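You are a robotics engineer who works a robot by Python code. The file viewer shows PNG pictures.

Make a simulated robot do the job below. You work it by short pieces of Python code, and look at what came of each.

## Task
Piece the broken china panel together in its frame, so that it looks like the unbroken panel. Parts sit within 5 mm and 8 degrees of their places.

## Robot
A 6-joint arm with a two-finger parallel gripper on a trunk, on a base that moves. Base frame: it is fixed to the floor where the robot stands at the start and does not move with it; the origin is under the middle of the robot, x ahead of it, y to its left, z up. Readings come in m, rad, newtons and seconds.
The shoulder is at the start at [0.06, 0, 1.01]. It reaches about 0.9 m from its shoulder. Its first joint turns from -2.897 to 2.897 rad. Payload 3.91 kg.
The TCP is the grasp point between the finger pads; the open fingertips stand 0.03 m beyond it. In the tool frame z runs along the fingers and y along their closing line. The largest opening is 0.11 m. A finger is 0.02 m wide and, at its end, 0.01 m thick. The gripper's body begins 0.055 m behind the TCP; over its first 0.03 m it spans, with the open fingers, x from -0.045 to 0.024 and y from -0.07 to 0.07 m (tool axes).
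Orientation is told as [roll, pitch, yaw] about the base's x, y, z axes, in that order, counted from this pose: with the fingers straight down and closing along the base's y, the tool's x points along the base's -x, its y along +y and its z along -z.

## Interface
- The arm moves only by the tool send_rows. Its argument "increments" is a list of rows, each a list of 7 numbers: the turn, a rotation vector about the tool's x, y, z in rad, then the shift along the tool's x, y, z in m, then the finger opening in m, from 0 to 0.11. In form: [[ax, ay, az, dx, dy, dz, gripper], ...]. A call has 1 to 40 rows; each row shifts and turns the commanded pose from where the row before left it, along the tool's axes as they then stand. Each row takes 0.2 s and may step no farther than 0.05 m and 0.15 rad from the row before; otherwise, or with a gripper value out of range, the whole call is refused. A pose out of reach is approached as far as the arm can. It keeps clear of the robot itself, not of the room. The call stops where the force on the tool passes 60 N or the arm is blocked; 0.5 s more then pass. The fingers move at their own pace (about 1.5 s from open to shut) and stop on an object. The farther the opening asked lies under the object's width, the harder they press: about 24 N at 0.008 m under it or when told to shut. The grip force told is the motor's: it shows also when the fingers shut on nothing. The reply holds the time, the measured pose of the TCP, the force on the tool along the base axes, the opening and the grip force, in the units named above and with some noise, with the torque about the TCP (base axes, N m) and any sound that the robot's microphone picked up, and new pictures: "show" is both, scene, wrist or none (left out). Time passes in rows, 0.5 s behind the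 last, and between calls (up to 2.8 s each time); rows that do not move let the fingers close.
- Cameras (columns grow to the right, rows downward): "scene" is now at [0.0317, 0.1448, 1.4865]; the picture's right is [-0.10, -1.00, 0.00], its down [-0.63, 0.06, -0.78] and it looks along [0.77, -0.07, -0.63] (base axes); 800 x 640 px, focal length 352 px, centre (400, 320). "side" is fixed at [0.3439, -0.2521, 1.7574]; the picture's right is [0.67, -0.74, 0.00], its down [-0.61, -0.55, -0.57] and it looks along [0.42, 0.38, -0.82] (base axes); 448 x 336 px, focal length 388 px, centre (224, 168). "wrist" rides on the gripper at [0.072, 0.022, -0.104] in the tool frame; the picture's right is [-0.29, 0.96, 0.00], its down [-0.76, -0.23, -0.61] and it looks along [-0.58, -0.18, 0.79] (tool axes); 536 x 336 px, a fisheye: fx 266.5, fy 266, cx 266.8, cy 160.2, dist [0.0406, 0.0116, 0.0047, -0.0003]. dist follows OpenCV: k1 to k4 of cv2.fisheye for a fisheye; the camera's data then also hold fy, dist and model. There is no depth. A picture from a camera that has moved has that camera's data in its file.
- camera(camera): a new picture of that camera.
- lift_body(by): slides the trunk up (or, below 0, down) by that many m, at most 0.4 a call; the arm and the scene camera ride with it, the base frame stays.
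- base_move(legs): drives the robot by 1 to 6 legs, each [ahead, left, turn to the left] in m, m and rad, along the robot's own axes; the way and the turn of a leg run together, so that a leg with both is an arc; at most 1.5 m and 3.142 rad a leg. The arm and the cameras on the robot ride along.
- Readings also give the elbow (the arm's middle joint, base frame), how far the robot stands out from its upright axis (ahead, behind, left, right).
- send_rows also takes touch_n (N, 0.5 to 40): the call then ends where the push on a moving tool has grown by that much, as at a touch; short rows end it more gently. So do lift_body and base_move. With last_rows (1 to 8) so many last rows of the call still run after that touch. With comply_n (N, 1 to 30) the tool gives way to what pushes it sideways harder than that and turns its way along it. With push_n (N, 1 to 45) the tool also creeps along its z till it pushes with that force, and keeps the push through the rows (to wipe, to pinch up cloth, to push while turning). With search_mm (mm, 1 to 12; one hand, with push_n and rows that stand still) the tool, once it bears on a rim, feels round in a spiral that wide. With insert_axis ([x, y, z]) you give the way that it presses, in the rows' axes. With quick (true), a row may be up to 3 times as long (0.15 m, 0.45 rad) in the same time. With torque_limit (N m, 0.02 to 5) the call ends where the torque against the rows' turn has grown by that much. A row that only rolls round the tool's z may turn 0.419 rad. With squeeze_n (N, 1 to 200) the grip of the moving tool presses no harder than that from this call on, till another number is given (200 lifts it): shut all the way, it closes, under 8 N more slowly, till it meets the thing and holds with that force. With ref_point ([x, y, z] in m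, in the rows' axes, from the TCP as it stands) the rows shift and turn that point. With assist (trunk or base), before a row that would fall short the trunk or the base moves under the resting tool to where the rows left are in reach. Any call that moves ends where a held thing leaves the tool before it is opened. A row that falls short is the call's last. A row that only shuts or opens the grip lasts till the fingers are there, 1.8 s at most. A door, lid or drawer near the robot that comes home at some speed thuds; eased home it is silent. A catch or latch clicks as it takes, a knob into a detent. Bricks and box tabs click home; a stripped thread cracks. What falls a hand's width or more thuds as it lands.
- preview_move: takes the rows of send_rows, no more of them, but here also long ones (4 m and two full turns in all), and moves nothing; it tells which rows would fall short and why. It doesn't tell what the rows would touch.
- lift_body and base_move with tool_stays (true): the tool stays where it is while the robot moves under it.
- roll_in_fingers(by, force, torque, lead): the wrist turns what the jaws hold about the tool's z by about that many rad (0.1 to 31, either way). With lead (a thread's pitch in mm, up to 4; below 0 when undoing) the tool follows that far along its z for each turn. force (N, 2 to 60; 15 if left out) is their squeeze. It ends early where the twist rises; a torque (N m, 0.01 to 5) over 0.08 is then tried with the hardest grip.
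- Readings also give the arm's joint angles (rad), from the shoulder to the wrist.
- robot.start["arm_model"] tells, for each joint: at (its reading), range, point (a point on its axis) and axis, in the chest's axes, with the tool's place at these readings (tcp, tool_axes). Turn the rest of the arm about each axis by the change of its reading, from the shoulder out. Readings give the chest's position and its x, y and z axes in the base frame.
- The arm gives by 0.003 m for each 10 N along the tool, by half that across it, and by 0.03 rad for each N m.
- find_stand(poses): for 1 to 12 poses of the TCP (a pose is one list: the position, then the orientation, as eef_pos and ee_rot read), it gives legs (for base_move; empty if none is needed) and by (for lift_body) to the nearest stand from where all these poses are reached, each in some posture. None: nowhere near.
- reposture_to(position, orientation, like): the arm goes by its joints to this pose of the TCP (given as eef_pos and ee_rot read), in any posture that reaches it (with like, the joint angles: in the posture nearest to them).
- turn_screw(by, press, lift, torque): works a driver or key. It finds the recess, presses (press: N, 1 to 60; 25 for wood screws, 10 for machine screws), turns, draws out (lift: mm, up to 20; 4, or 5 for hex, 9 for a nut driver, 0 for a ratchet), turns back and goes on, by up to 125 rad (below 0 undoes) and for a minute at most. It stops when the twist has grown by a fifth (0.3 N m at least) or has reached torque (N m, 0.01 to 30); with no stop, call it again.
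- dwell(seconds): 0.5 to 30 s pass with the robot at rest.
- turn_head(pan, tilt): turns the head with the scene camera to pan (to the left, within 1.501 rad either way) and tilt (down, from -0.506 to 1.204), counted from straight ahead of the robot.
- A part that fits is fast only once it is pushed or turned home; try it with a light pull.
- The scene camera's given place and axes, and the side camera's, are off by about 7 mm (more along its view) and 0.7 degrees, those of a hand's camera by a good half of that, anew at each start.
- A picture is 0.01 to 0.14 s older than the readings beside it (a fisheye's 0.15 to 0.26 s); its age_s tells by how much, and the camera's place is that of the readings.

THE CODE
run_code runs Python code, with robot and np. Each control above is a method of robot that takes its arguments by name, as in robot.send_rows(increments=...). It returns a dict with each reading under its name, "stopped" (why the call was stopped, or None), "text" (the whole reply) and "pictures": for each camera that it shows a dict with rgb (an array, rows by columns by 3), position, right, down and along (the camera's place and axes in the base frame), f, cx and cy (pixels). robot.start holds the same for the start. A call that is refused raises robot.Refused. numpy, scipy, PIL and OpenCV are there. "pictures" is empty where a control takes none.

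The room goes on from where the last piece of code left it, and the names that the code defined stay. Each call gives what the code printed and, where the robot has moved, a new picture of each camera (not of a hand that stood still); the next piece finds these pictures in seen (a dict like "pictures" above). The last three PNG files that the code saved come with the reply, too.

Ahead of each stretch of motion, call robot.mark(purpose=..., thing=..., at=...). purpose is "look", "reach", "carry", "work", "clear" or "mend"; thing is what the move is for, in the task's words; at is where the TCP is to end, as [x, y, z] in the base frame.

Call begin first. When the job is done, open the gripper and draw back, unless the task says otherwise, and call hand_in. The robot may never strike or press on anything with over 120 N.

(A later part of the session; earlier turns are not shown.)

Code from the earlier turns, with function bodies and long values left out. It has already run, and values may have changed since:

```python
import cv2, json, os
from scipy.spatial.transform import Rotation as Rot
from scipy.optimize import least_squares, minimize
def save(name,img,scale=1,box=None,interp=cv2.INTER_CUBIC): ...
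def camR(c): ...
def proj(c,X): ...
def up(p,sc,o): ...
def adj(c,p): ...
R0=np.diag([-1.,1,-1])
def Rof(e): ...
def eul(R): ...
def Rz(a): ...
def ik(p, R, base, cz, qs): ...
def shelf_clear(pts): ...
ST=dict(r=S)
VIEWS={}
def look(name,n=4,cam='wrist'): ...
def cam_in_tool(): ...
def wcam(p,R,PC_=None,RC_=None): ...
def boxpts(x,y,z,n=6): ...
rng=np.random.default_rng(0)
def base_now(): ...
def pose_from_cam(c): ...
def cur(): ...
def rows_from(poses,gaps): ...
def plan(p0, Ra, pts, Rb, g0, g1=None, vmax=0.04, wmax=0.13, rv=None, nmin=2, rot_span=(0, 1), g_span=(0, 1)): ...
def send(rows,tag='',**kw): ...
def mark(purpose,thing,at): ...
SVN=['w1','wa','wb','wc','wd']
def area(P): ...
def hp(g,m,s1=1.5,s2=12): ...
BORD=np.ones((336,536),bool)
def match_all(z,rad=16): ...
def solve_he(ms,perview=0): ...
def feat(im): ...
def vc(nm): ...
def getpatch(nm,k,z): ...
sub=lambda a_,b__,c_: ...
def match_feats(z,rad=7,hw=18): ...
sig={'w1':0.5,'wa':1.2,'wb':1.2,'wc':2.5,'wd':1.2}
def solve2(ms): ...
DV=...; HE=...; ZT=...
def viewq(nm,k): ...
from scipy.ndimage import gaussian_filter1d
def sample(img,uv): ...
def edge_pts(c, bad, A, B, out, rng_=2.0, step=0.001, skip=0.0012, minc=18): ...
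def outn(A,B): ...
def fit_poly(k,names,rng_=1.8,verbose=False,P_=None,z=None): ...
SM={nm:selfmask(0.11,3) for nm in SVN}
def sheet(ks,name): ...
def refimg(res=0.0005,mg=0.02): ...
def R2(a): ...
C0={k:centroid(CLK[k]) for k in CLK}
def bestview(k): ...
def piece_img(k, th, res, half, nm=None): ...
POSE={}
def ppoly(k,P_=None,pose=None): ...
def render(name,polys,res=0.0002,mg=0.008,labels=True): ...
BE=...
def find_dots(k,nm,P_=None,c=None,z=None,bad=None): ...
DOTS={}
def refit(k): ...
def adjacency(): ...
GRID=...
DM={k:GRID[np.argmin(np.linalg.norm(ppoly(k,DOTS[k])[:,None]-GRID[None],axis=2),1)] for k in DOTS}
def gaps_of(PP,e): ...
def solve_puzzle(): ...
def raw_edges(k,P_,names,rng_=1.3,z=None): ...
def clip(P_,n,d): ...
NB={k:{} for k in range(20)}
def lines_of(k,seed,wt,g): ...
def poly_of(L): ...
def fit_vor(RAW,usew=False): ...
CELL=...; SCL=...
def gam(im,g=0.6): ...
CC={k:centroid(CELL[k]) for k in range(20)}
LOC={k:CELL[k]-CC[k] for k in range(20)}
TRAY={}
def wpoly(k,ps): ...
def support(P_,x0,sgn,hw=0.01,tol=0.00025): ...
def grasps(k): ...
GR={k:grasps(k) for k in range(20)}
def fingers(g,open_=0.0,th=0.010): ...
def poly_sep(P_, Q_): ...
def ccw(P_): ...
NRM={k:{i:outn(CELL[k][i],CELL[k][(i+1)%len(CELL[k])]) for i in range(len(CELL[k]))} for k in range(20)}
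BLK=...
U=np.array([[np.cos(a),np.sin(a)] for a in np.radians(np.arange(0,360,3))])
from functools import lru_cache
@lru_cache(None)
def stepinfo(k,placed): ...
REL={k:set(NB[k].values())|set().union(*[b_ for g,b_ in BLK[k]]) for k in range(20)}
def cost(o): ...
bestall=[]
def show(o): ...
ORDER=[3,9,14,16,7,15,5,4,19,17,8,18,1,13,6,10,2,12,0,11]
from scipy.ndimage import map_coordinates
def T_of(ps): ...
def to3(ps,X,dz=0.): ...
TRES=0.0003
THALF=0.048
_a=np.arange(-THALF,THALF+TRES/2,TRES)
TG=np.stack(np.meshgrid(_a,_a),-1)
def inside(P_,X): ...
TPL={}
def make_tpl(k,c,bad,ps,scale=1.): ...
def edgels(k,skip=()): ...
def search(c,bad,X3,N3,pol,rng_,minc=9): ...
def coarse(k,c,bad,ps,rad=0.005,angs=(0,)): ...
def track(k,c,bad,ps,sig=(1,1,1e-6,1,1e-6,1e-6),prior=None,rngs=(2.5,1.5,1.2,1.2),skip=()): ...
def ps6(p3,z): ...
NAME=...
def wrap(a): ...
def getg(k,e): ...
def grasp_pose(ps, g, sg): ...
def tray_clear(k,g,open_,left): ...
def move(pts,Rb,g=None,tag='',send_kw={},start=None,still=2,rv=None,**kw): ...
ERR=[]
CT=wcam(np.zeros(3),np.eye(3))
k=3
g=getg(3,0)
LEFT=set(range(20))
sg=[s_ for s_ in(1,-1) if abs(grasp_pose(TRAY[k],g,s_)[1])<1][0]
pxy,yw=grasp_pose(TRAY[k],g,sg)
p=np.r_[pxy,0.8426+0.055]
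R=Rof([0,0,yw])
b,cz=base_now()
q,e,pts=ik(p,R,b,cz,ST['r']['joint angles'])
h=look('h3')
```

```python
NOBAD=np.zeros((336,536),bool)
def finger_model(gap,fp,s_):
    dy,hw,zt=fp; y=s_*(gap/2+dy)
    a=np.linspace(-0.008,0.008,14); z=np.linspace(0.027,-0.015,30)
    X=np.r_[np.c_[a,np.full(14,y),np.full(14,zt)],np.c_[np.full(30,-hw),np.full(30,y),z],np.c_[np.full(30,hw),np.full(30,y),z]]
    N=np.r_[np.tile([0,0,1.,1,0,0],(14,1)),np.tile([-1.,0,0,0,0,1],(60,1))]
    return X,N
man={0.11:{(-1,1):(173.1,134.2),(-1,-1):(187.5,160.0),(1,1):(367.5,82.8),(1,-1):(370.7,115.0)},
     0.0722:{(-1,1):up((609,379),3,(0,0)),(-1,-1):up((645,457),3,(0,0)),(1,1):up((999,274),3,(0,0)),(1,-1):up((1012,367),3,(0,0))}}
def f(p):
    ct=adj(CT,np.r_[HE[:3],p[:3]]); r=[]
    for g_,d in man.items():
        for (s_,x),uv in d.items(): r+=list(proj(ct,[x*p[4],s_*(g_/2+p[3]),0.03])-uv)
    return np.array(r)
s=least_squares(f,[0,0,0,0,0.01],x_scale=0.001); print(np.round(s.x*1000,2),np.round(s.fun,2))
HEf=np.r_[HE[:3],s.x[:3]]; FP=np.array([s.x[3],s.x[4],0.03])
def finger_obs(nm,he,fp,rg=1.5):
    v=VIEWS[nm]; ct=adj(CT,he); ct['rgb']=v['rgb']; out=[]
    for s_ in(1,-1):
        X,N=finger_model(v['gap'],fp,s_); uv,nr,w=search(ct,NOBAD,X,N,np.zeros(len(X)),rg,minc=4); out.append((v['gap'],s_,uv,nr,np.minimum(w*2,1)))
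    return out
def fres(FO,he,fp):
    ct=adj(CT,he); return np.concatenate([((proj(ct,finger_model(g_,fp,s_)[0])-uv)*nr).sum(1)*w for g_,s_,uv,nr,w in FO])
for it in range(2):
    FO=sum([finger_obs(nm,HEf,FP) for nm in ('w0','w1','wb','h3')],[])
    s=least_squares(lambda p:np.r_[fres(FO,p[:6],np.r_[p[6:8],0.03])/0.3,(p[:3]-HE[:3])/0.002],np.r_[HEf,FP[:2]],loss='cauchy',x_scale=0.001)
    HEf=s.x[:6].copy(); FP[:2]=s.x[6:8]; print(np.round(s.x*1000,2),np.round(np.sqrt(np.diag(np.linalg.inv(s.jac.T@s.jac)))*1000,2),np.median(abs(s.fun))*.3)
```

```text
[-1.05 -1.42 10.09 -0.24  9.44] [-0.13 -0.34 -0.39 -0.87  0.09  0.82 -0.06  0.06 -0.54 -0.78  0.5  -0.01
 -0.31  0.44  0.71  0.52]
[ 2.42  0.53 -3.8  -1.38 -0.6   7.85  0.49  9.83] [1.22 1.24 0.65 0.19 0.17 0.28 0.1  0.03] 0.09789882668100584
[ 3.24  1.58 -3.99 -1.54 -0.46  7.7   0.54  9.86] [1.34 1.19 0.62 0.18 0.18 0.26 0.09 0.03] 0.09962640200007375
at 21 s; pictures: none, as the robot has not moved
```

```python
def selfmask(gap,grow=4,ct=None):
    ct=ct or adj(CT,HEf)
    m=np.zeros((336,536),np.uint8); y=gap/2+FP[0]; zt=FP[2]
    for s_ in (1,-1):
        for bx_ in [((-.0101,.0101),(y,y+.0075),(-0.06,zt)),((-.0101,.0101),(y,y+.010),(-0.06,zt-0.008)),((-.0101,.0101),(y,y+.0165),(-0.06,zt-0.024)),((-.012,.012),(y,y+.021),(-0.07,zt-0.068))]:
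            p=boxpts(*bx_); p[:,1]*=s_
            cv2.fillConvexPoly(m,cv2.convexHull(np.round(proj(ct,p)).astype(np.int32)),1)
    cv2.fillPoly(m,[np.array([[40,336],[66,290],[92,238],[165,229],[260,212],[360,192],[465,166],[508,225],[536,262],[536,336]])],1)
    return cv2.dilate(m,np.ones((2*grow+1,2*grow+1),np.uint8))>0 if grow else m>0
def obs_piece(k,c,bad,ps,rg=1.2,skip=(),nmax=160):
    X,N,pol,W=edgels(k,skip); uv,nr,w=search(c,bad,to3(ps,X),np.c_[N,np.zeros(len(N))]@T_of(ps)[1].T,pol,rg); w=w*W
    i=np.nonzero(w>0.1)[0]
    if len(i)>nmax: i=rng.choice(i,nmax,replace=False)
    return X[i],uv[i],nr[i],w[i]
OBS=[]
for nm in SVN[1:]+['h3']:
    c=vc(nm); bad=selfmask(VIEWS[nm]['gap'],2)
    for k in range(20):
        p=ps6(TRAY[k],ZT+0.001); u=proj(c,to3(p,LOC[k]*0.8)); ui=np.round(u).astype(int)
        vis=(ui[:,0]>0)&(ui[:,0]<535)&(ui[:,1]>0)&(ui[:,1]<335); vis&=~bad[np.clip(ui[:,1],0,335),np.clip(ui[:,0],0,535)]
        if vis.mean()<0.6: continue
        p1,cc=coarse(k,c,bad,p,0.009 if nm=='h3' else 0.003)
        p2,inf=track(k,c,bad,p1,sig=(1,1,.002,1,.01,.01))
        if nm=='h3': print(k,round(cc,2),np.round((p2-p)*1000,2),inf['n'],round(inf['rms'],2))
        if cc>0.6 and inf['rms']<0.25: OBS.append((nm,k)+obs_piece(k,c,bad,p2))
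print(len(OBS))
sig['h3']=0.15; DV['h3']=np.zeros(6); BN=SVN[1:]+['h3']
def bundle():
    pri=np.concatenate([np.array([0.001]*3+[0.0007]*3)*sig[nm] for nm in BN]); nv=len(BN)
    def f(p):
        he=p[:6]; fp=p[6:9]; z=p[9]; ps=p[10:70].reshape(20,3); dv=p[70:].reshape(nv,6)
        cs={nm:adj(adj(VIEWS[nm],he),dv[i]) for i,nm in enumerate(BN)}; r=[]
        for nm,k,X,uv,nr,w in OBS:
            W=np.c_[X@R2(ps[k,2]).T+ps[k,:2],np.full(len(X),z)]; r.append(((proj(cs[nm],W)-uv)*nr).sum(1)*w/0.4)
        return np.r_[np.concatenate(r),fres(FO,he,fp)/0.5,he[:3]/0.006,he[3:]/0.004,(fp[2]-0.03)/0.003,p[70:]/pri]
    x0=np.r_[HE[:3],HEf[3:],FP,ZT-0.005,np.concatenate([TRAY[k] for k in range(20)]),np.concatenate([DV[n] for n in BN])]
    s=least_squares(f,x0,x_scale=0.001,max_nfev=6); s=least_squares(f,s.x,loss='soft_l1',x_scale=0.001,max_nfev=15)
    return s,np.sqrt(np.diag(np.linalg.inv(s.jac.T@s.jac)))
s,sd=bundle(); print(np.round(s.x[:10]*1000,2),np.round(sd[:10]*1000,2),np.median(abs(s.fun))); print(np.round(s.x[70:].reshape(-1,6)*1000,2))
```

```text
3 0.97 [-4.05 -1.11  1.08 -4.13 -6.57 14.9 ] 303 0.18
8 0.97 [-3.26 -1.18 -1.01  1.72 -5.8  -3.39] 867 0.13
9 0.98 [-3.84 -0.69 -0.27  0.88  2.4   0.37] 321 0.11
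14 0.94 [-3.37 -0.12 -0.24 -2.27  4.03 -0.95] 664 0.13
36
[ 3.6100e+00 -4.3400e+00 -3.8700e+00 -6.5000e-01  1.0100e+00  5.5300e+00
  7.0000e-01  9.9100e+00  2.7750e+01  8.3943e+02] [0.95 0.89 0.78 0.14 1.47 1.94 0.12 0.04 2.39 2.43] 0.10426838455055758
[[ 0.77  1.23 -0.51  0.44 -0.32 -0.37]
 [-0.98 -0.31 -0.27  0.74 -1.97 -1.44]
 [-0.3  -0.61 -0.03 -1.26  2.17  1.46]
 [ 1.72 -0.83 -0.95  0.59 -0.36  0.56]
 [-0.01 -0.04 -0.01 -0.   -0.02 -0.02]]
at 21 s; pictures: none, as the robot has not moved
```

```python
def take(s):
    global HE,HEf,FP,ZT
    HE=s.x[:6].copy(); HEf=HE.copy(); FP=s.x[6:9].copy(); ZT=s.x[9]
    for k in range(20): TRAY[k]=s.x[10+3*k:13+3*k].copy()
    for i,nm in enumerate(BN): DV[nm]=s.x[70+6*i:76+6*i].copy()
take(s)
def find_tray(k,nm,rad=0.005,retpl=True):
    c=vc(nm); bad=selfmask(VIEWS[nm]['gap'],2); p=ps6(TRAY[k],ZT)
    p1,cc=coarse(k,c,bad,p,rad); p2,inf=track(k,c,bad,p1,sig=(1,1,1e-5,1,1e-5,1e-5))
    p3,inf3=track(k,c,bad,p2,sig=(1,1,.01,1,.02,.02),rngs=(1.2,))
    print('shard',k,'cc %.2f'%cc,'moved',np.round((p2-p)[[0,1,3]]*1000,2),'n',inf['n'],'rms %.2f'%inf['rms'],'free z,tilt',np.round((p3-p2)[[2,4,5]]*1000,1))
    return p2,cc,inf
k=3; p2,cc,inf=find_tray(3,'h3'); make_tpl(3,vc('h3'),selfmask(0.0722,2),p2)
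pxy,yw=grasp_pose(p2[[0,1,3]],g,sg); DEPTH=0.0045
p=np.r_[pxy,ZT+FP[2]-DEPTH]; print(p-cur()[0])
move([p+[0,0,0.012],p],Rof([0,0,yw]),tag='down3',vmax=0.012,send_kw=dict(touch_n=6))
h=look('g3'); find_tray(3,'g3')
def overlay(nm,items,name,box=(150,30,400,220),sc=6,gain=1.2):
    c=vc(nm); im=np.clip(cv2.resize(c['rgb'].astype(np.float32)*gain,None,fx=sc,fy=sc,interpolation=cv2.INTER_CUBIC),0,255).astype(np.uint8)
    for X,col in items:
        X=np.concatenate([np.linspace(a,b_,8,endpoint=False) for a,b_ in zip(X,np.roll(X,-1,0))]); uv=proj(c,X)
        cv2.polylines(im,[np.round(((uv+.5)*sc-.5)*16).astype(np.int32)],True,col,1,cv2.LINE_AA,4)
    save(name,im,1,tuple(v*sc for v in box))
def padquads(nm):
    p,R=pose_from_cam(VIEWS[nm]); y=VIEWS[nm]['gap']/2+FP[0]
    return [(np.array([[FP[1],s_*y,FP[2]],[-FP[1],s_*y,FP[2]],[-FP[1],s_*y,0],[FP[1],s_*y,0]])@R.T+p,(255,255,0)) for s_ in(1,-1)]
overlay('g3',[(to3(p2,LOC[3]),(0,255,0))]+padquads('g3'),'a.png')
```

```text
shard 3 cc 0.97 moved [-0.02 -0.04  1.04] n 303 rms 0.23 free z,tilt [ 1.5 -4.8 21.1]
[ 0.00027367 -0.00315869 -0.03407849]
t 22.8 stop None pos [1.1412, 0.3487, 0.8648] rot [-0.006, -0.004, 0.282] F [-0.1, 0.1, 0.4] gap 0.0722 grip 0.2 q [-0.586, 0.728, 0.0, 1.51, 0.005, 0.899, -1.602]
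   ['mean force: [-0.07, -0.43, -0.04]', "joints allow a turn about the tool's z of: [4.538, -1.396]"]
   rows 6 err mm [-1.09 -1.77  1.15] deg [-0.16 -0.24 -0.32]
shard 3 cc 0.98 moved [  0.91  -0.39 -12.8 ] n 303 rms 0.28 free z,tilt [  1.  -10.8  20.8]
at 23 s; pictures: scene, wrist, side, a.png
```

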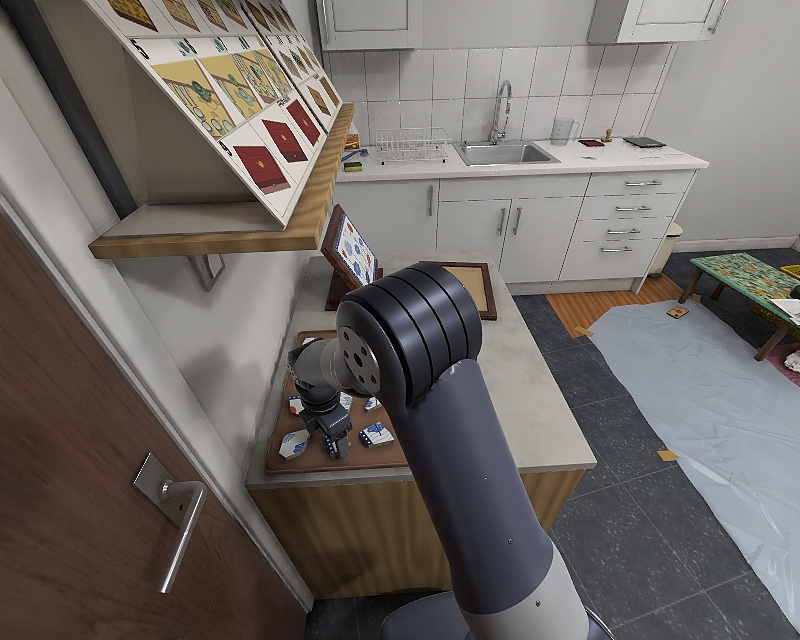

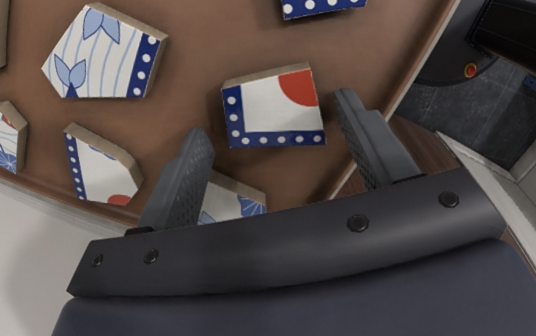

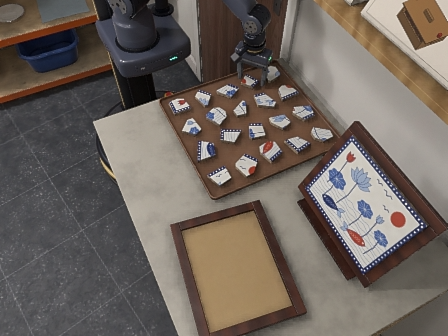

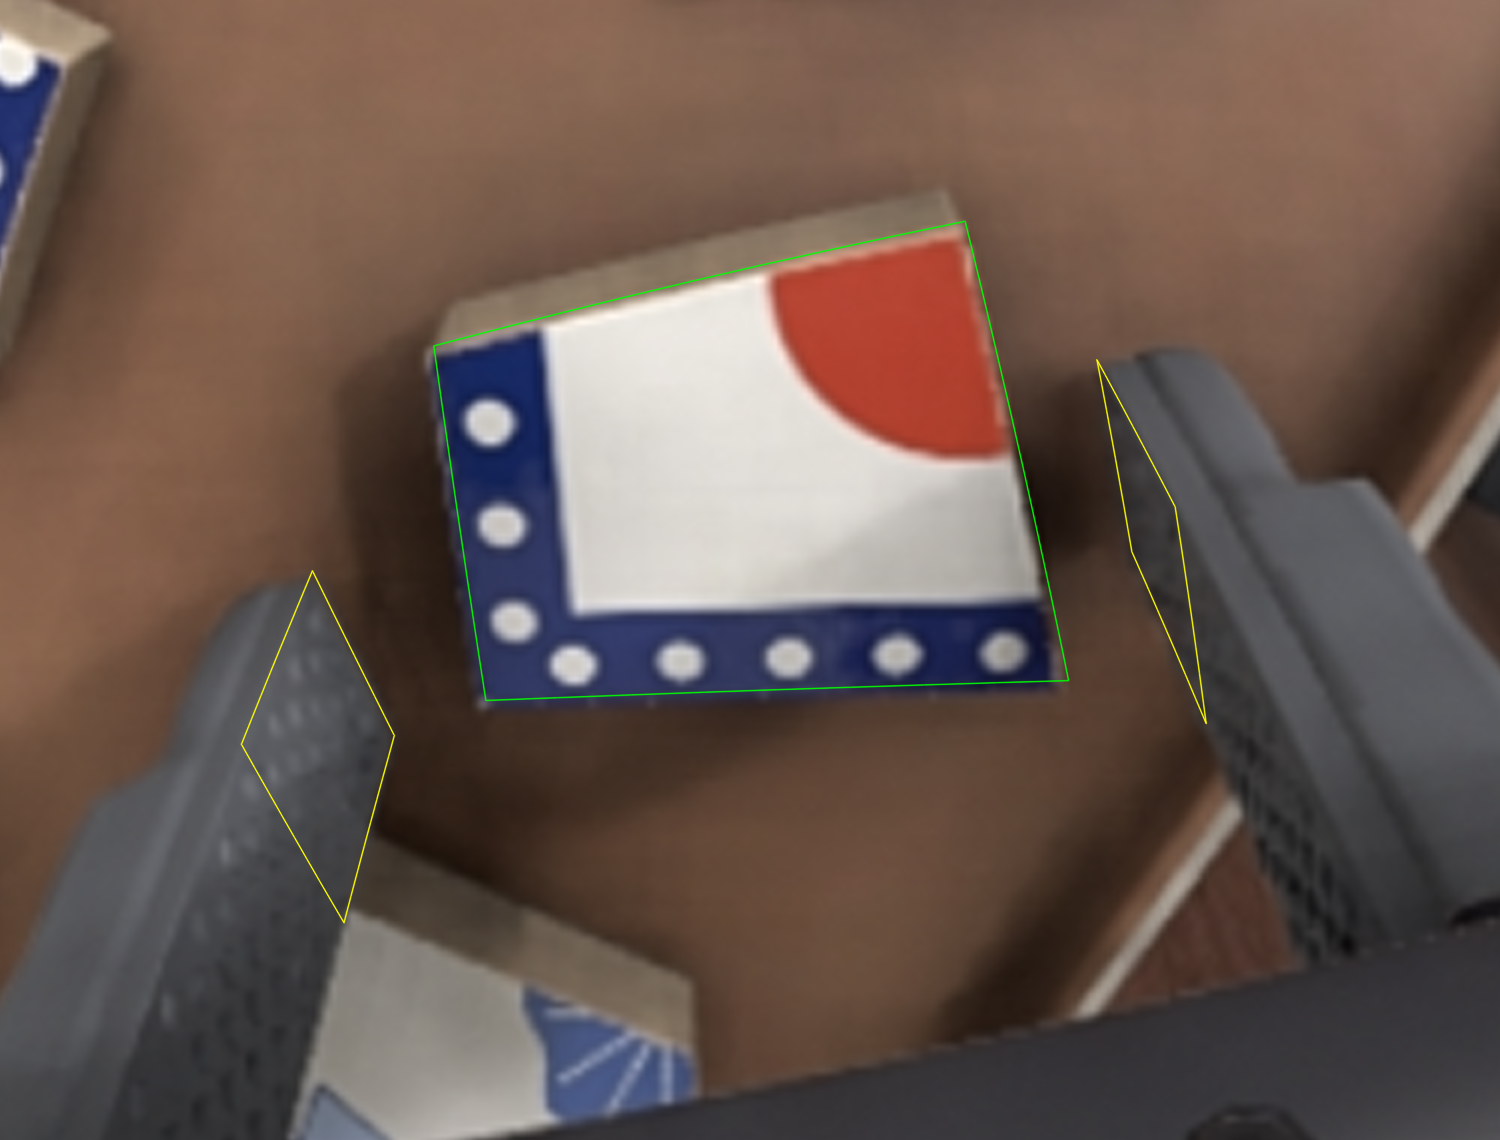

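```python
for nm in('h3','g3'):
    for k in (8,9,3): find_tray(k,nm)
def cam_from_pieces(nm,items,c=None,bad=None,sig_=(.01,.003)):
    # items: (shard, pose6); corrects the camera pose so that they fit
    c=c or vc(nm); bad=selfmask(VIEWS[nm]['gap'],2) if bad is None else bad; d=np.zeros(6)
    for rg in(2.5,1.5,1.2):
        O=[(ps,)+obs_piece(k,adj(c,d),bad,ps,rg,nmax=400) for k,ps in items]
        X=np.concatenate([to3(o[0],o[1]) for o in O]); uv,nr,w=[np.concatenate([o[j] for o in O]) for j in(2,3,4)]
        s=least_squares(lambda p:np.r_[((proj(adj(c,p),X)-uv)*nr).sum(1)*w/0.3,p[:3]/sig_[0],p[3:]/sig_[1]],d,loss='soft_l1',x_scale=0.001); d=s.x
    return d,np.sqrt(np.diag(np.linalg.inv(s.jac.T@s.jac))),np.median(abs(s.fun))*.3
for nm in('h3','g3'):
    d,sd,rm=cam_from_pieces(nm,[(k,ps6(TRAY[k],ZT)) for k in(8,9,3)]); print(nm,np.round(d*1000,2),np.round(sd*1000,2),rm)
# free outline and dots of shard 3 from the two close pictures
for nm in('h3','g3'):
    SM[nm]=selfmask(VIEWS[nm]['gap'],2)
    p2,_,_=find_tray(3,nm); P_=to3(p2,LOC[3])[:,:2]; toP=lambda X:((X-p2[:2])@R2(p2[3])+CC[3])*1000
    d=find_dots(3,nm,P_); print(np.round(toP(d),2).tolist())
    Pn=fit_poly(3,[nm],1.5,P_=P_); print(np.round(toP(Pn),2).tolist(),np.round(CELL[3]*1000,2).tolist())
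for k in DOTS:
    X=((DOTS[k]-C0[k])*SCL)@R2(POSE[k][2]).T+POSE[k][:2]; e=(X-DM[k])*1000; print(k,np.round(e.mean(0),2),np.round(e.std(0),2),len(e))
```

```text
shard 8 cc 0.97 moved [ 0.06 -0.02  0.43] n 866 rms 0.15 free z,tilt [-0.7 -4.7 -2.7]
shard 9 cc 0.98 moved [-0.09 -0.02  0.08] n 322 rms 0.12 free z,tilt [-0.   4.1  1.6]
shard 3 cc 1.00 moved [-0.02  0.01  0.32] n 304 rms 0.09 free z,tilt [ 0.8 -8.7 16. ]
shard 8 cc 0.96 moved [ 0.66 -0.84 -1.88] n 899 rms 0.22 free z,tilt [-0.3 -7.3 -3.1]
shard 9 cc 0.97 moved [ 0.98 -1.2  -3.57] n 319 rms 0.16 free z,tilt [ 0.8  3.6 -0.9]
shard 3 cc 0.98 moved [  0.91  -0.39 -12.8 ] n 303 rms 0.28 free z,tilt [  1.  -10.8  20.8]
h3 [-1.36 -0.44 -0.81  0.08 -0.3  -0.  ] [0.88 0.97 0.44 0.18 0.14 0.13] 0.07309313109824762
g3 [ 0.62  2.08 -1.39  0.27 -0.79 -0.06] [0.66 0.76 0.32 0.12 0.09 0.09] 0.10387161001077334
shard 3 cc 1.00 moved [-0.02  0.01  0.32] n 304 rms 0.09 free z,tilt [ 0.8 -8.7 16. ]
[[120.05, 94.95], [110.08, 94.91], [100.11, 95.01], [90.06, 95.04], [80.08, 95.04], [125.06, 89.96], [125.06, 79.92], [125.01, 69.95]]
[[74.55, 99.15], [84.9, 55.04], [128.62, 62.89], [129.86, 99.8]] [[74.17, 99.44], [85.64, 54.57], [129.44, 63.41], [129.44, 99.44]]
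shard 3 cc 0.98 moved [  0.91  -0.39 -12.8 ] n 303 rms 0.28 free z,tilt [  1.  -10.8  20.8]
[[120.12, 95.2], [110.1, 95.06], [100.07, 95.0], [90.02, 94.88], [80.08, 94.79], [125.16, 90.23], [125.27, 80.23], [125.33, 70.17]]
[[74.45, 99.04], [85.32, 54.72], [129.54, 63.24], [129.99, 99.56]] [[74.17, 99.44], [85.64, 54.57], [129.44, 63.41], [129.44, 99.44]]
0 [ 0.04 -0.04] [0.09 0.04] 10
1 [-0.03 -0.01] [0.06 0.02] 4
15 [ 0.01 -0.14] [0.07 0.26] 10
16 [0.03 0.07] [0.06 0.04] 8
3 [-0.07 -0.04] [0.08 0.04] 8
9 [ 0.05 -0.05] [0.01 0.02] 2
14 [ 0.06 -0.  ] [0.11 0.03] 8
18 [0.01 0.05] [0.03 0.05] 11
17 [0.04 0.01] [0.1  0.04] 4
8 [-0.02 -0.04] [0.02 0.04] 3
10 [-0.06  0.01] [0.08 0.09] 21
11 [ 0.02 -0.02] [0.12 0.08] 12
2 [-0.17 -0.01] [0.01 0.03] 3
12 [-0.    0.08] [0.02 0.03] 5
at 23 s; pictures: none, as the robot has not moved
```

```python
g3=look('g3',16)
save('a.png',g3['rgb']*1.15,13,(215,55,335,155),cv2.INTER_LANCZOS4)
save('b.png',g3['rgb']*1.15,11,(35,0,175,108),cv2.INTER_LANCZOS4)
print(np.round(g3['rgb'][85,306:324]).astype(int).tolist())
print(np.round(g3['rgb'][120,314:330]).astype(int).tolist())
print(np.round(g3['rgb'][62:82,260]).astype(int).tolist())
print(np.round(g3['rgb'][60:80,295]).astype(int).tolist())
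print(np.round(g3['rgb'][138:154,272]).astype(int).tolist())
```

```text
[[149, 54, 40], [149, 54, 40], [150, 54, 40], [150, 54, 40], [150, 54, 40], [148, 54, 40], [146, 61, 46], [146, 79, 65], [130, 87, 74], [86, 59, 48], [80, 59, 49], [82, 62, 53], [84, 64, 54], [85, 64, 54], [87, 66, 55], [89, 68, 56], [90, 68, 57], [90, 68, 57]]
[[145, 142, 137], [143, 140, 136], [140, 137, 133], [135, 133, 128], [132, 129, 125], [134, 131, 126], [140, 136, 131], [114, 108, 102], [63, 56, 50], [26, 17, 11], [27, 18, 12], [30, 20, 15], [31, 21, 16], [32, 22, 17], [33, 23, 17], [35, 25, 19]]
[[98, 75, 61], [96, 74, 60], [95, 73, 60], [93, 72, 59], [92, 71, 58], [91, 69, 57], [90, 69, 57], [88, 67, 54], [86, 66, 54], [96, 78, 65], [106, 90, 76], [109, 94, 80], [110, 95, 80], [112, 96, 80], [112, 96, 80], [111, 95, 78], [128, 114, 98], [179, 168, 156], [204, 198, 189], [203, 199, 192]]
[[95, 72, 60], [93, 71, 59], [90, 69, 57], [90, 72, 60], [104, 89, 76], [106, 92, 78], [106, 92, 78], [108, 95, 80], [110, 95, 80], [115, 98, 81], [141, 114, 96], [164, 117, 99], [158, 88, 71], [147, 60, 45], [151, 57, 43], [153, 58, 43], [152, 57, 42], [152, 57, 42], [152, 57, 42], [152, 58, 44]]
[[43, 47, 78], [44, 48, 79], [44, 48, 79], [43, 48, 79], [43, 47, 79], [43, 48, 79], [44, 48, 78], [41, 42, 66], [39, 35, 48], [41, 32, 33], [46, 33, 28], [48, 34, 27], [49, 35, 28], [50, 36, 28], [52, 37, 28], [56, 40, 31]]
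at 23 s; pictures: a.png, b.png
```

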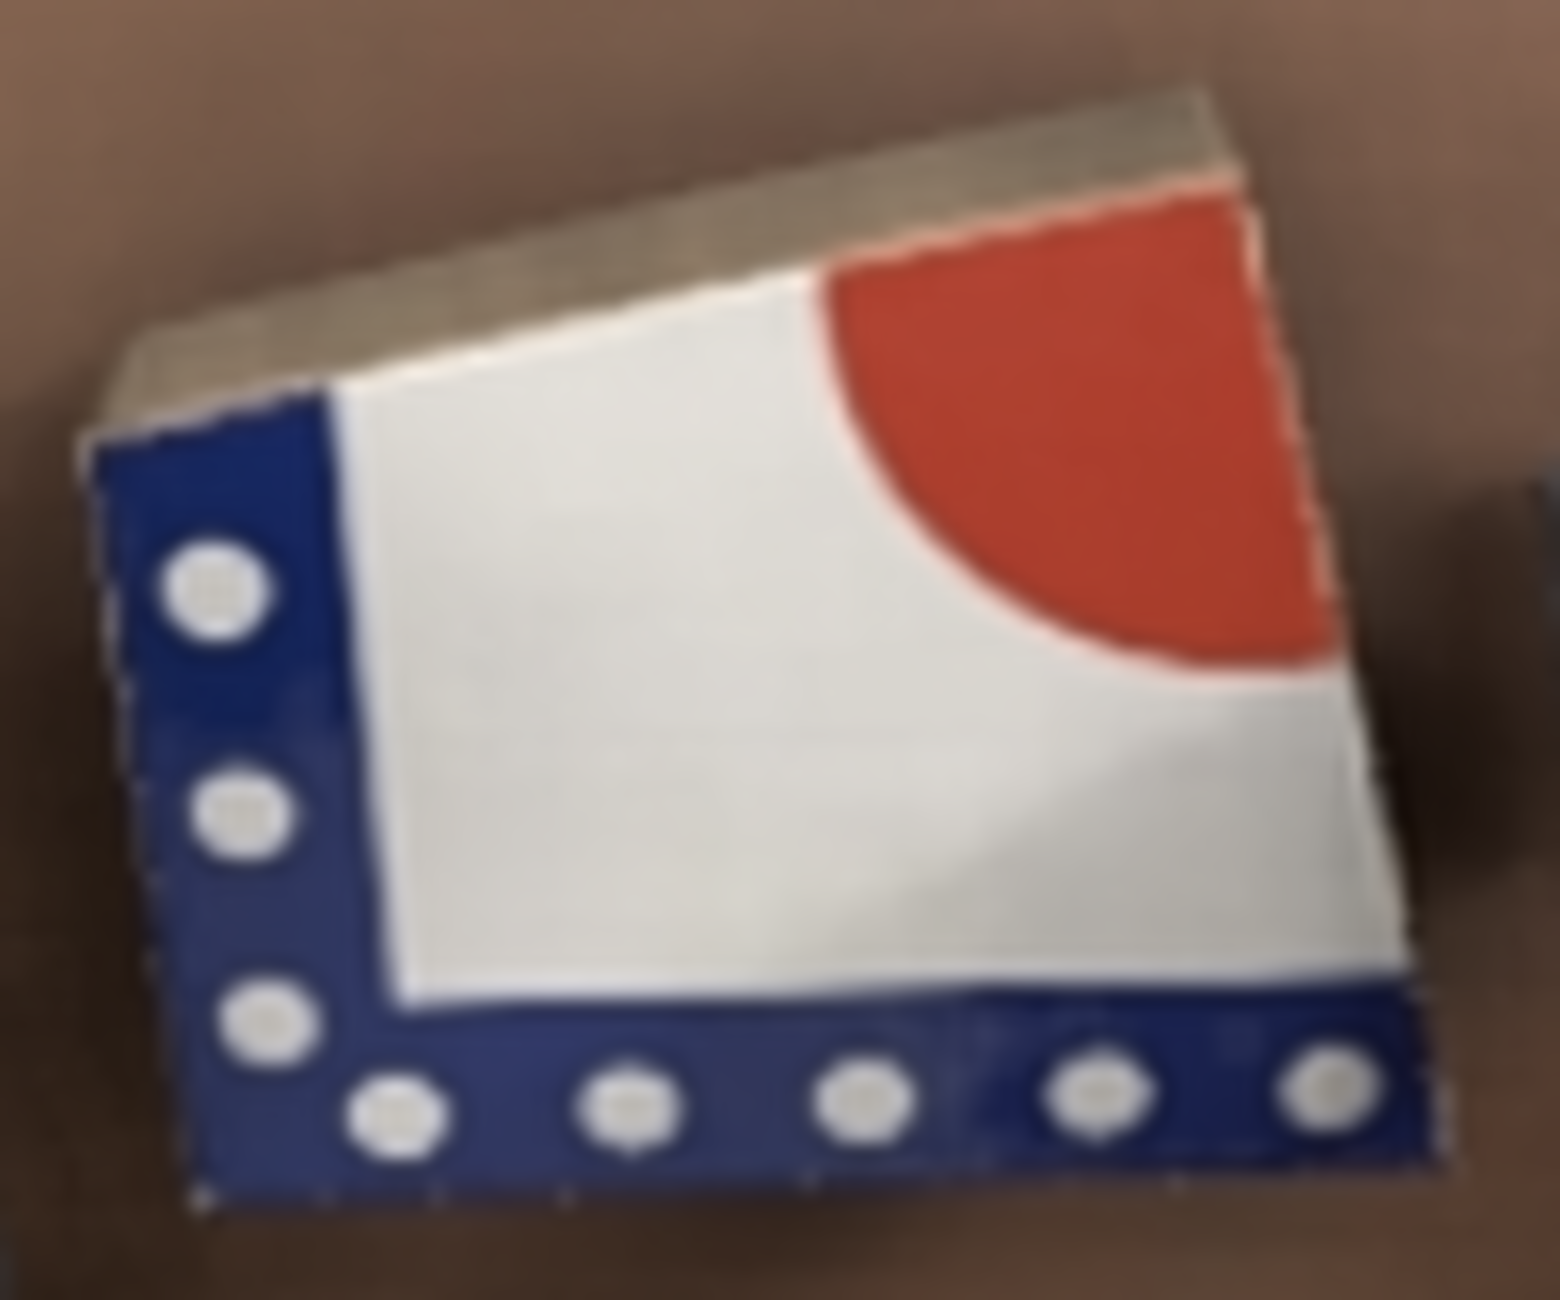

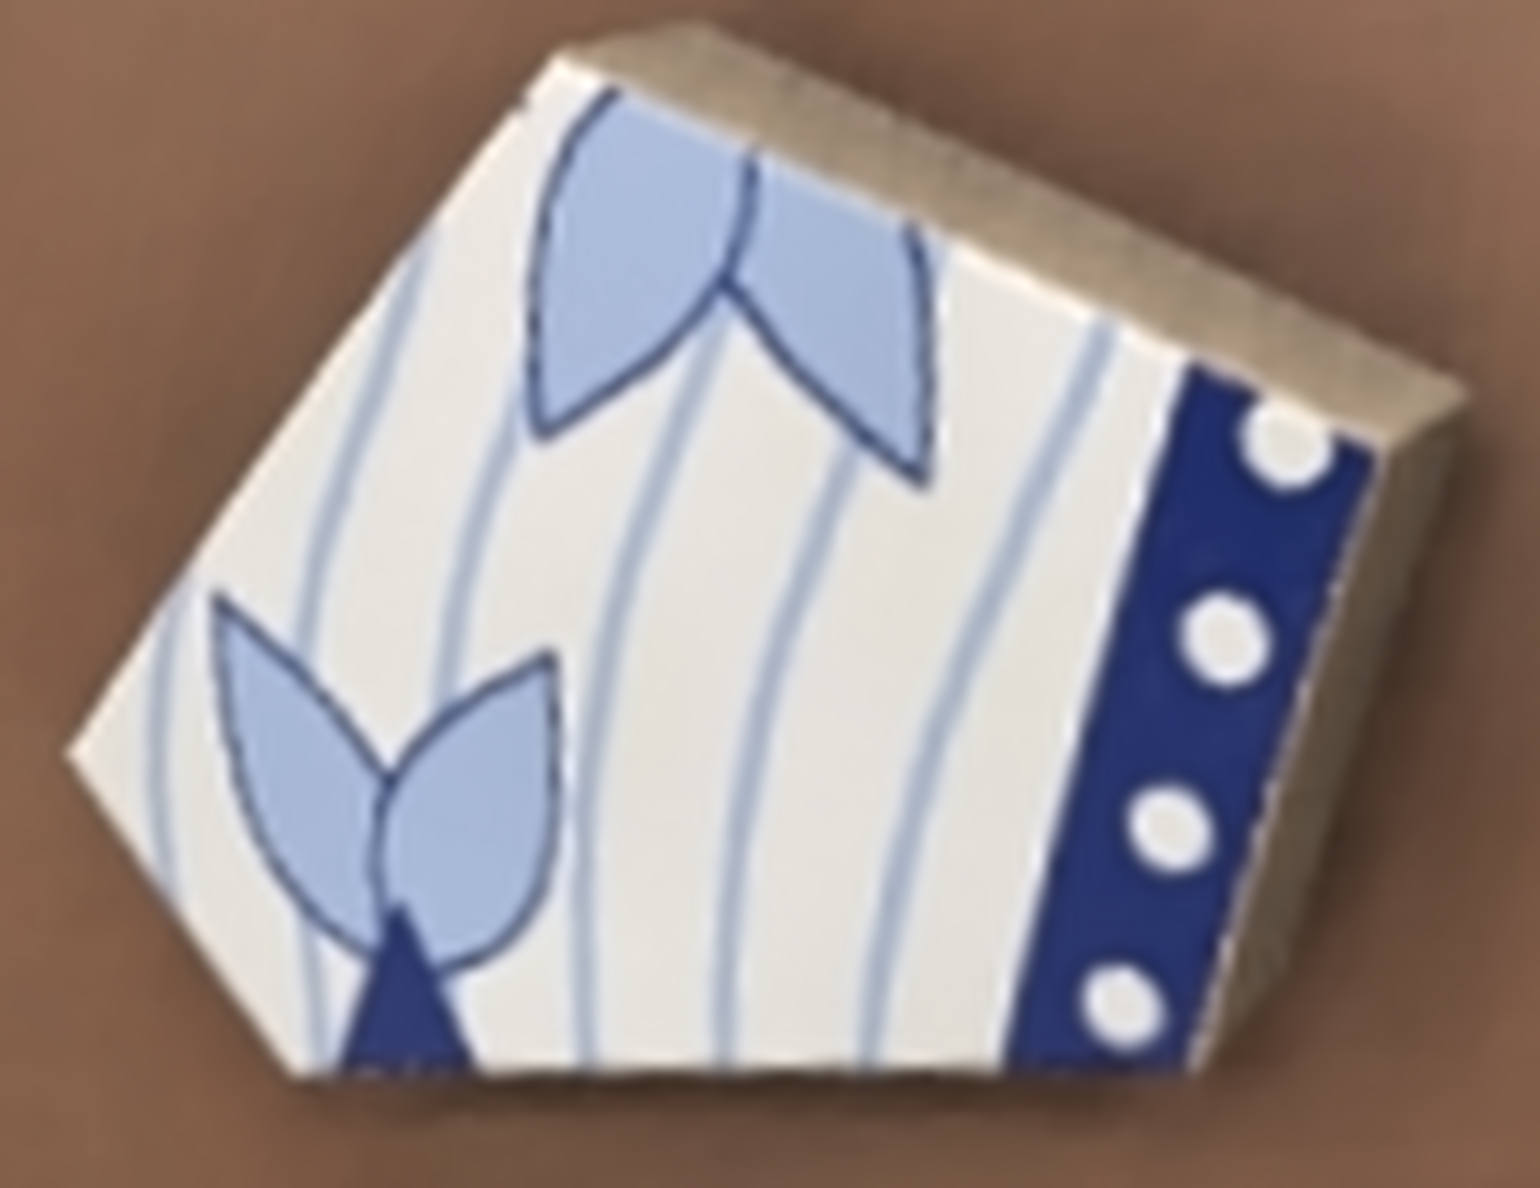

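```python
def analytic(k):
    X=[];N=[]
    for d in GRID-CC[k]:
        if inside(LOC[k],d)>0.003:
            a=np.linspace(0,2*np.pi,14,endpoint=False); u=np.c_[np.cos(a),np.sin(a)]; X.append(d+0.0022*u); N.append(-u)
    for sd_ in set(BE.get(k,{}).values()):
        s_=np.arange(-0.118,0.1181,0.001) if sd_ in'TB' else np.arange(-0.088,0.0881,0.001); one=np.ones_like(s_)
        x={'T':np.c_[s_,.09*one],'B':np.c_[s_,-.09*one],'L':np.c_[-.12*one,s_],'R':np.c_[.12*one,s_]}[sd_]-CC[k]
        m=inside(LOC[k],x)>0.002; X.append(x[m]); N.append(np.tile({'T':[0,-1.],'B':[0,1.],'L':[1.,0],'R':[-1.,0]}[sd_],(m.sum(),1)))
    return (np.concatenate(X),np.concatenate(N)) if X else (np.zeros((0,2)),np.zeros((0,2)))
ANA={k:analytic(k) for k in range(20)}
MODE={'pattern':True}
def edgels(k,skip=()):
    X=[];N=[]; P_=LOC[k]; t=TPL[k]
    for i in range(len(P_)):
        if i in BE.get(k,{}) or i in skip: continue
        A,B=P_[i],P_[(i+1)%len(P_)]; L=np.linalg.norm(B-A); n=max(2,int((L-0.0024)/0.0008)); s_=np.linspace(min(.0012/L,.35),1-min(.0012/L,.35),n)
        X.append(A+(B-A)*s_[:,None]); N.append(np.tile(outn(A,B),(n,1)))
    X=np.concatenate(X) if X else np.zeros((0,2)); N=np.concatenate(N) if N else np.zeros((0,2))
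    if len(X):
        col=sample(t['im'],((X-N*0.0014+THALF)/TRES)[None])[0]; ref=np.percentile(t['im'][(inside(P_,TG)>0.002)&t['ok']].min(1),85)
        m=(col.min(1)>0.68*ref); X,N=X[m],N[m]
    XA,NA=ANA[k]; pa=t['X']+CC[k]; m=(abs(pa[:,0])<0.1185)&(abs(pa[:,1])<0.0885)
    if not MODE['pattern']: m=m&False
    return np.r_[X,XA,t['X'][m]],np.r_[N,NA,t['N'][m]],np.r_[-np.ones(len(X)),np.ones(len(XA)+m.sum())],np.r_[np.ones(len(X))*0.9,np.ones(len(XA)),t['W'][m]*0.6]
def retemplate(k,nm,ps):
    c=vc(nm); bad=selfmask(VIEWS[nm]['gap'],2); MODE['pattern']=False
    try: p2,inf=track(k,c,bad,ps,sig=(1,1,.0015,1,.004,.004),rngs=(1.5,1.2,1.2))
    finally: MODE['pattern']=True
    make_tpl(k,c,bad,p2); return p2,inf
p2,inf=retemplate(3,'h3',ps6(TRAY[3],ZT)); print(np.round((p2-ps6(TRAY[3],ZT))*1000,2),inf['rms']); TRAY[3]=p2[[0,1,3]]
find_tray(3,'h3'); p2,_,_=find_tray(3,'g3')
def w2tool(ps,nm):
    # shard pose in the 'hand' frame: TCP origin, z up when the tool points down
    p,R=pose_from_cam(VIEWS[nm]); Rh=R@R0; q,Rq=T_of(ps); return pose6(Rh.T@(q-p),Rh.T@Rq)
def pose6(p,R):
    z=R[:,2]; ax=np.cross([0,0,1.],z); n=np.linalg.norm(ax); rv=ax/n*np.arctan2(n,z[2]) if n>1e-12 else np.zeros(3)
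    M=Rot.from_rotvec(-rv).as_matrix()@R; return np.r_[p,np.arctan2(M[1,0],M[0,0]),rv[:2]]
def hc(nm):
    c=adj(wcam(np.zeros(3),R0),HE); c['rgb']=VIEWS[nm]['rgb']; return c
def ideal_inhand(g,sg,depth):
    th=(np.pi/2-g['ang'])+(0 if sg>0 else np.pi); return np.r_[-sg*np.array([g['x0'],g['yc']]),-FP[2]+depth,wrap(th),0,0]
def inhand(k,nm,guess,rad=0.004,angs=(0,)):
    c=hc(nm); bad=selfmask(VIEWS[nm]['gap'],2); p1,cc=coarse(k,c,bad,guess,rad,angs)
    p2,inf=track(k,c,bad,p1,sig=(1,1,.002,1,.012,.012),prior=np.r_[p1[:2],guess[2],p1[3],0,0])
    print('in hand',k,'cc %.2f rms %.2f n %d'%(cc,inf['rms'],inf['n']),'depth %.2f'%((p2[2]+FP[2])*1000),'vs guess',np.round((p2-guess)[:4]*1000,2),'tilt',np.round(p2[4:]*1000,1),'sd',np.round(inf['sd']*1000,2))
    return p2
IH0=ideal_inhand(g,sg,DEPTH); a=inhand(3,'g3',IH0); print(np.round((w2tool(p2,'g3')-IH0)*1000,2))
mark('reach',NAME[3],cur()[0])
ST['g']=round(g['w']-0.010,4)
send([[0,0,0,0,0,0,ST['g']]]*4,'shut3')
look('c3',6); print(np.round((pose_from_cam(VIEWS['c3'])[0]-pose_from_cam(VIEWS['g3'])[0])*1000,2),np.round(Rot.from_matrix(camR(VIEWS['c3'])@camR(VIEWS['g3']).T).as_rotvec()*1000,2))
for kk in(8,9): find_tray(kk,'g3'); find_tray(kk,'c3')
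IH=inhand(3,'c3',IH0); print(g['w'])
```

```text
[-0.02  0.05 -0.52  0.8  -2.65 -0.68] 0.2303886844806025
shard 3 cc 1.00 moved [-0.17 -0.   -0.59] n 250 rms 0.20 free z,tilt [ -0.5 -13.2  -3.5]
shard 3 cc 0.98 moved [ 0.76 -0.53 -3.54] n 250 rms 0.22 free z,tilt [ -0.2 -15.6  -8.8]
in hand 3 cc 0.96 rms 0.21 n 250 depth 3.26 vs guess [ 2.11  0.84 -1.24 -2.14] tilt [-12.2  -0.4] sd [0.08 0.04 0.18 2.21 4.38 4.74]
[ 2.04  0.82 -1.12  1.73  3.91  3.3 ]
t 24.2 stop None pos [1.1394, 0.3478, 0.8637] rot [-0.004, -0.004, 0.282] F [0.4, -0.7, -0.7] gap 0.0526 grip 23.4 q [-0.586, 0.73, 0.0, 1.51, 0.005, 0.897, -1.602]
   ['mean force: [-0.3, -0.01, -0.12]', "joints allow a turn about the tool's z of: [4.538, -1.396]"]
[-0.73  0.66 -0.53] [1.97 0.34 2.02]
shard 8 cc 0.96 moved [ 0.65 -0.89 -0.55] n 854 rms 0.23 free z,tilt [-0.3 -4.4 -8.6]
shard 8 cc 0.96 moved [ 0.18 -0.22  0.77] n 857 rms 0.23 free z,tilt [-0.5 -3.  -9. ]
shard 9 cc 0.97 moved [ 1.   -1.14 -5.53] n 260 rms 0.13 free z,tilt [-0.1 -1.4 -6.4]
shard 9 cc 0.98 moved [ 0.37 -0.25 -3.91] n 260 rms 0.12 free z,tilt [-0.2  0.5 -5.1]
in hand 3 cc 0.95 rms 0.23 n 229 depth 3.21 vs guess [ 2.71 -0.18 -1.29 -1.1 ] tilt [-8.5 -9.2] sd [0.12 0.07 0.27 2.4  4.71 5.85]
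0.053548823012928015
at 24 s; pictures: scene, wrist, side
```

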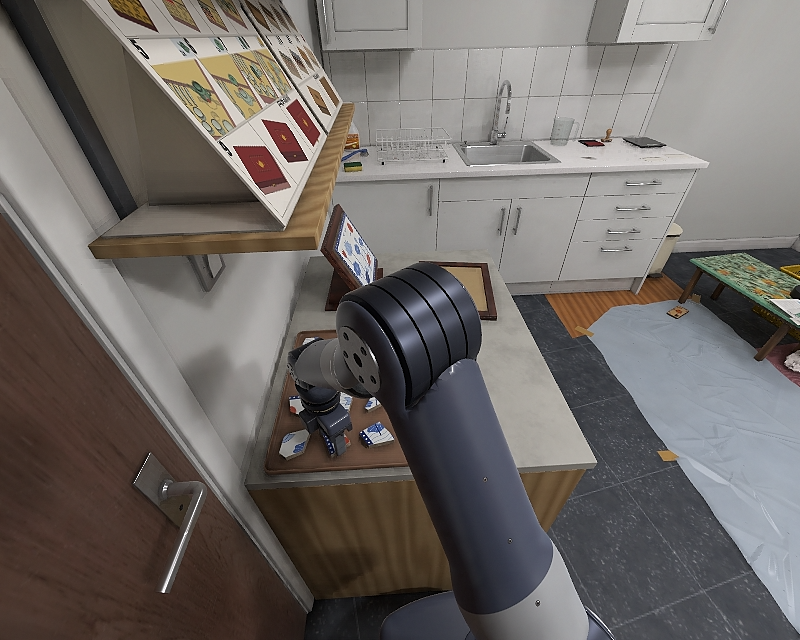

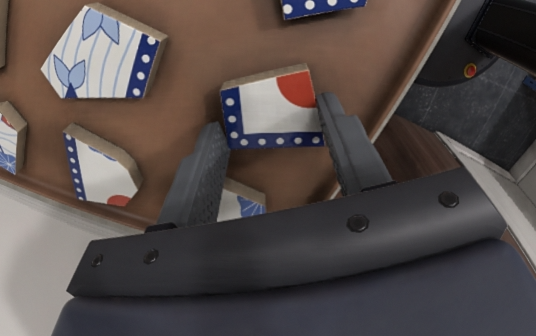

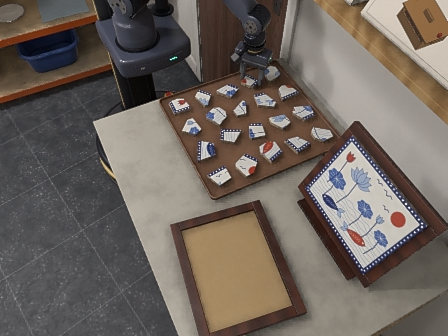

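```python
def tool_from_cam(c):
    ct=adj(CT,HE); R=camR(c)@camR(ct).T; return c['position']-R@ct['position'],R
for kk in(8,9):
    p2,inf=retemplate(kk,'h3',ps6(TRAY[kk],ZT)); print(kk,np.round((p2-ps6(TRAY[kk],ZT))*1000,2),inf['rms'])
TP={}
for nm in('h3','g3','c3'):
    d,sd,rm=cam_from_pieces(nm,[(k,ps6(TRAY[k],ZT)) for k in((8,9,3) if nm!='c3' else (8,9))],sig_=(.002,.002)); TP[nm]=tool_from_cam(adj(vc(nm),d))
    print(nm,np.round(d*1000,2),np.round(sd*1000,2),round(rm,2),np.round(TP[nm][0],4),np.round(eul(TP[nm][1]),4),'told',np.round(pose_from_cam(VIEWS[nm])[0],4),np.round(eul(pose_from_cam(VIEWS[nm])[1]),4),VIEWS[nm]['eef'],VIEWS[nm]['rot'])
print('ordered',p-pose_from_cam(VIEWS['h3'])[0],np.array([0,0,yw])-eul(pose_from_cam(VIEWS['h3'])[1]))
print('true',TP['g3'][0]-TP['h3'][0],eul(TP['g3'][1])-eul(TP['h3'][1]))
a=cv2.cvtColor(VIEWS['g3']['rgb'],cv2.COLOR_RGB2GRAY);b_=cv2.cvtColor(VIEWS['c3']['rgb'],cv2.COLOR_RGB2GRAY)
for bx_ in[(30,0,170,110),(270,0,380,40),(400,0,536,130),(50,120,140,205)]:
    W=np.eye(2,3,dtype=np.float32); cv2.findTransformECC(a[bx_[1]:bx_[3],bx_[0]:bx_[2]].copy(),b_[bx_[1]:bx_[3],bx_[0]:bx_[2]].copy(),W,cv2.MOTION_TRANSLATION); print(W[:,2])
overlay('c3',padquads('c3'),'a.png')
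```

```text
8 [ 0.12 -0.74 -0.83  5.26  1.8  -5.5 ] 0.12806672146644793
9 [ 0.49 -0.48 -0.8  -1.55  0.28 -2.73] 0.1102930367001928
h3 [-1.03 -2.64  0.81  0.49 -0.03  0.09] [0.82 0.84 0.39 0.16 0.13 0.12] 0.09 [1.1421 0.3524 0.8967] [1.000e-04 2.300e-03 2.977e-01] told [1.1419 0.3522 0.8968] [0.002  0.0029 0.3   ] [1.142  0.3525 0.8975] [0.001 0.003 0.298]
g3 [ 0.47  0.86  0.27  0.51 -0.61 -0.08] [0.63 0.64 0.28 0.1  0.09 0.08] 0.12 [1.1406 0.3479 0.8635] [-0.003  -0.0031  0.2801] told [1.1411 0.3473 0.8638] [-0.0039 -0.0033  0.2798] [1.1412 0.3487 0.8648] [-0.006 -0.004  0.282]
c3 [ 5.04 -4.52  1.61  1.09  0.79  0.27] [0.87 0.98 0.96 0.15 0.2  0.16] 0.08 [1.1407 0.3485 0.8632] [-0.003   0.002   0.2777] told [1.1404 0.3479 0.8633] [-0.0019 -0.0035  0.2818] [1.1394 0.3478 0.8637] [-0.004 -0.004  0.282]
ordered [ 0.00027367 -0.00315869 -0.03407849] [-0.00195801 -0.00286272 -0.01471482]
true [-0.0014956  -0.00447202 -0.03326071] [-0.00302521 -0.00542079 -0.01765811]
[-0.61838245  0.48000804]
[-0.11609387  0.28885046]
[0.07883085 0.26992446]
[-0.44039106  0.62061113]
at 24 s; pictures: a.png
```

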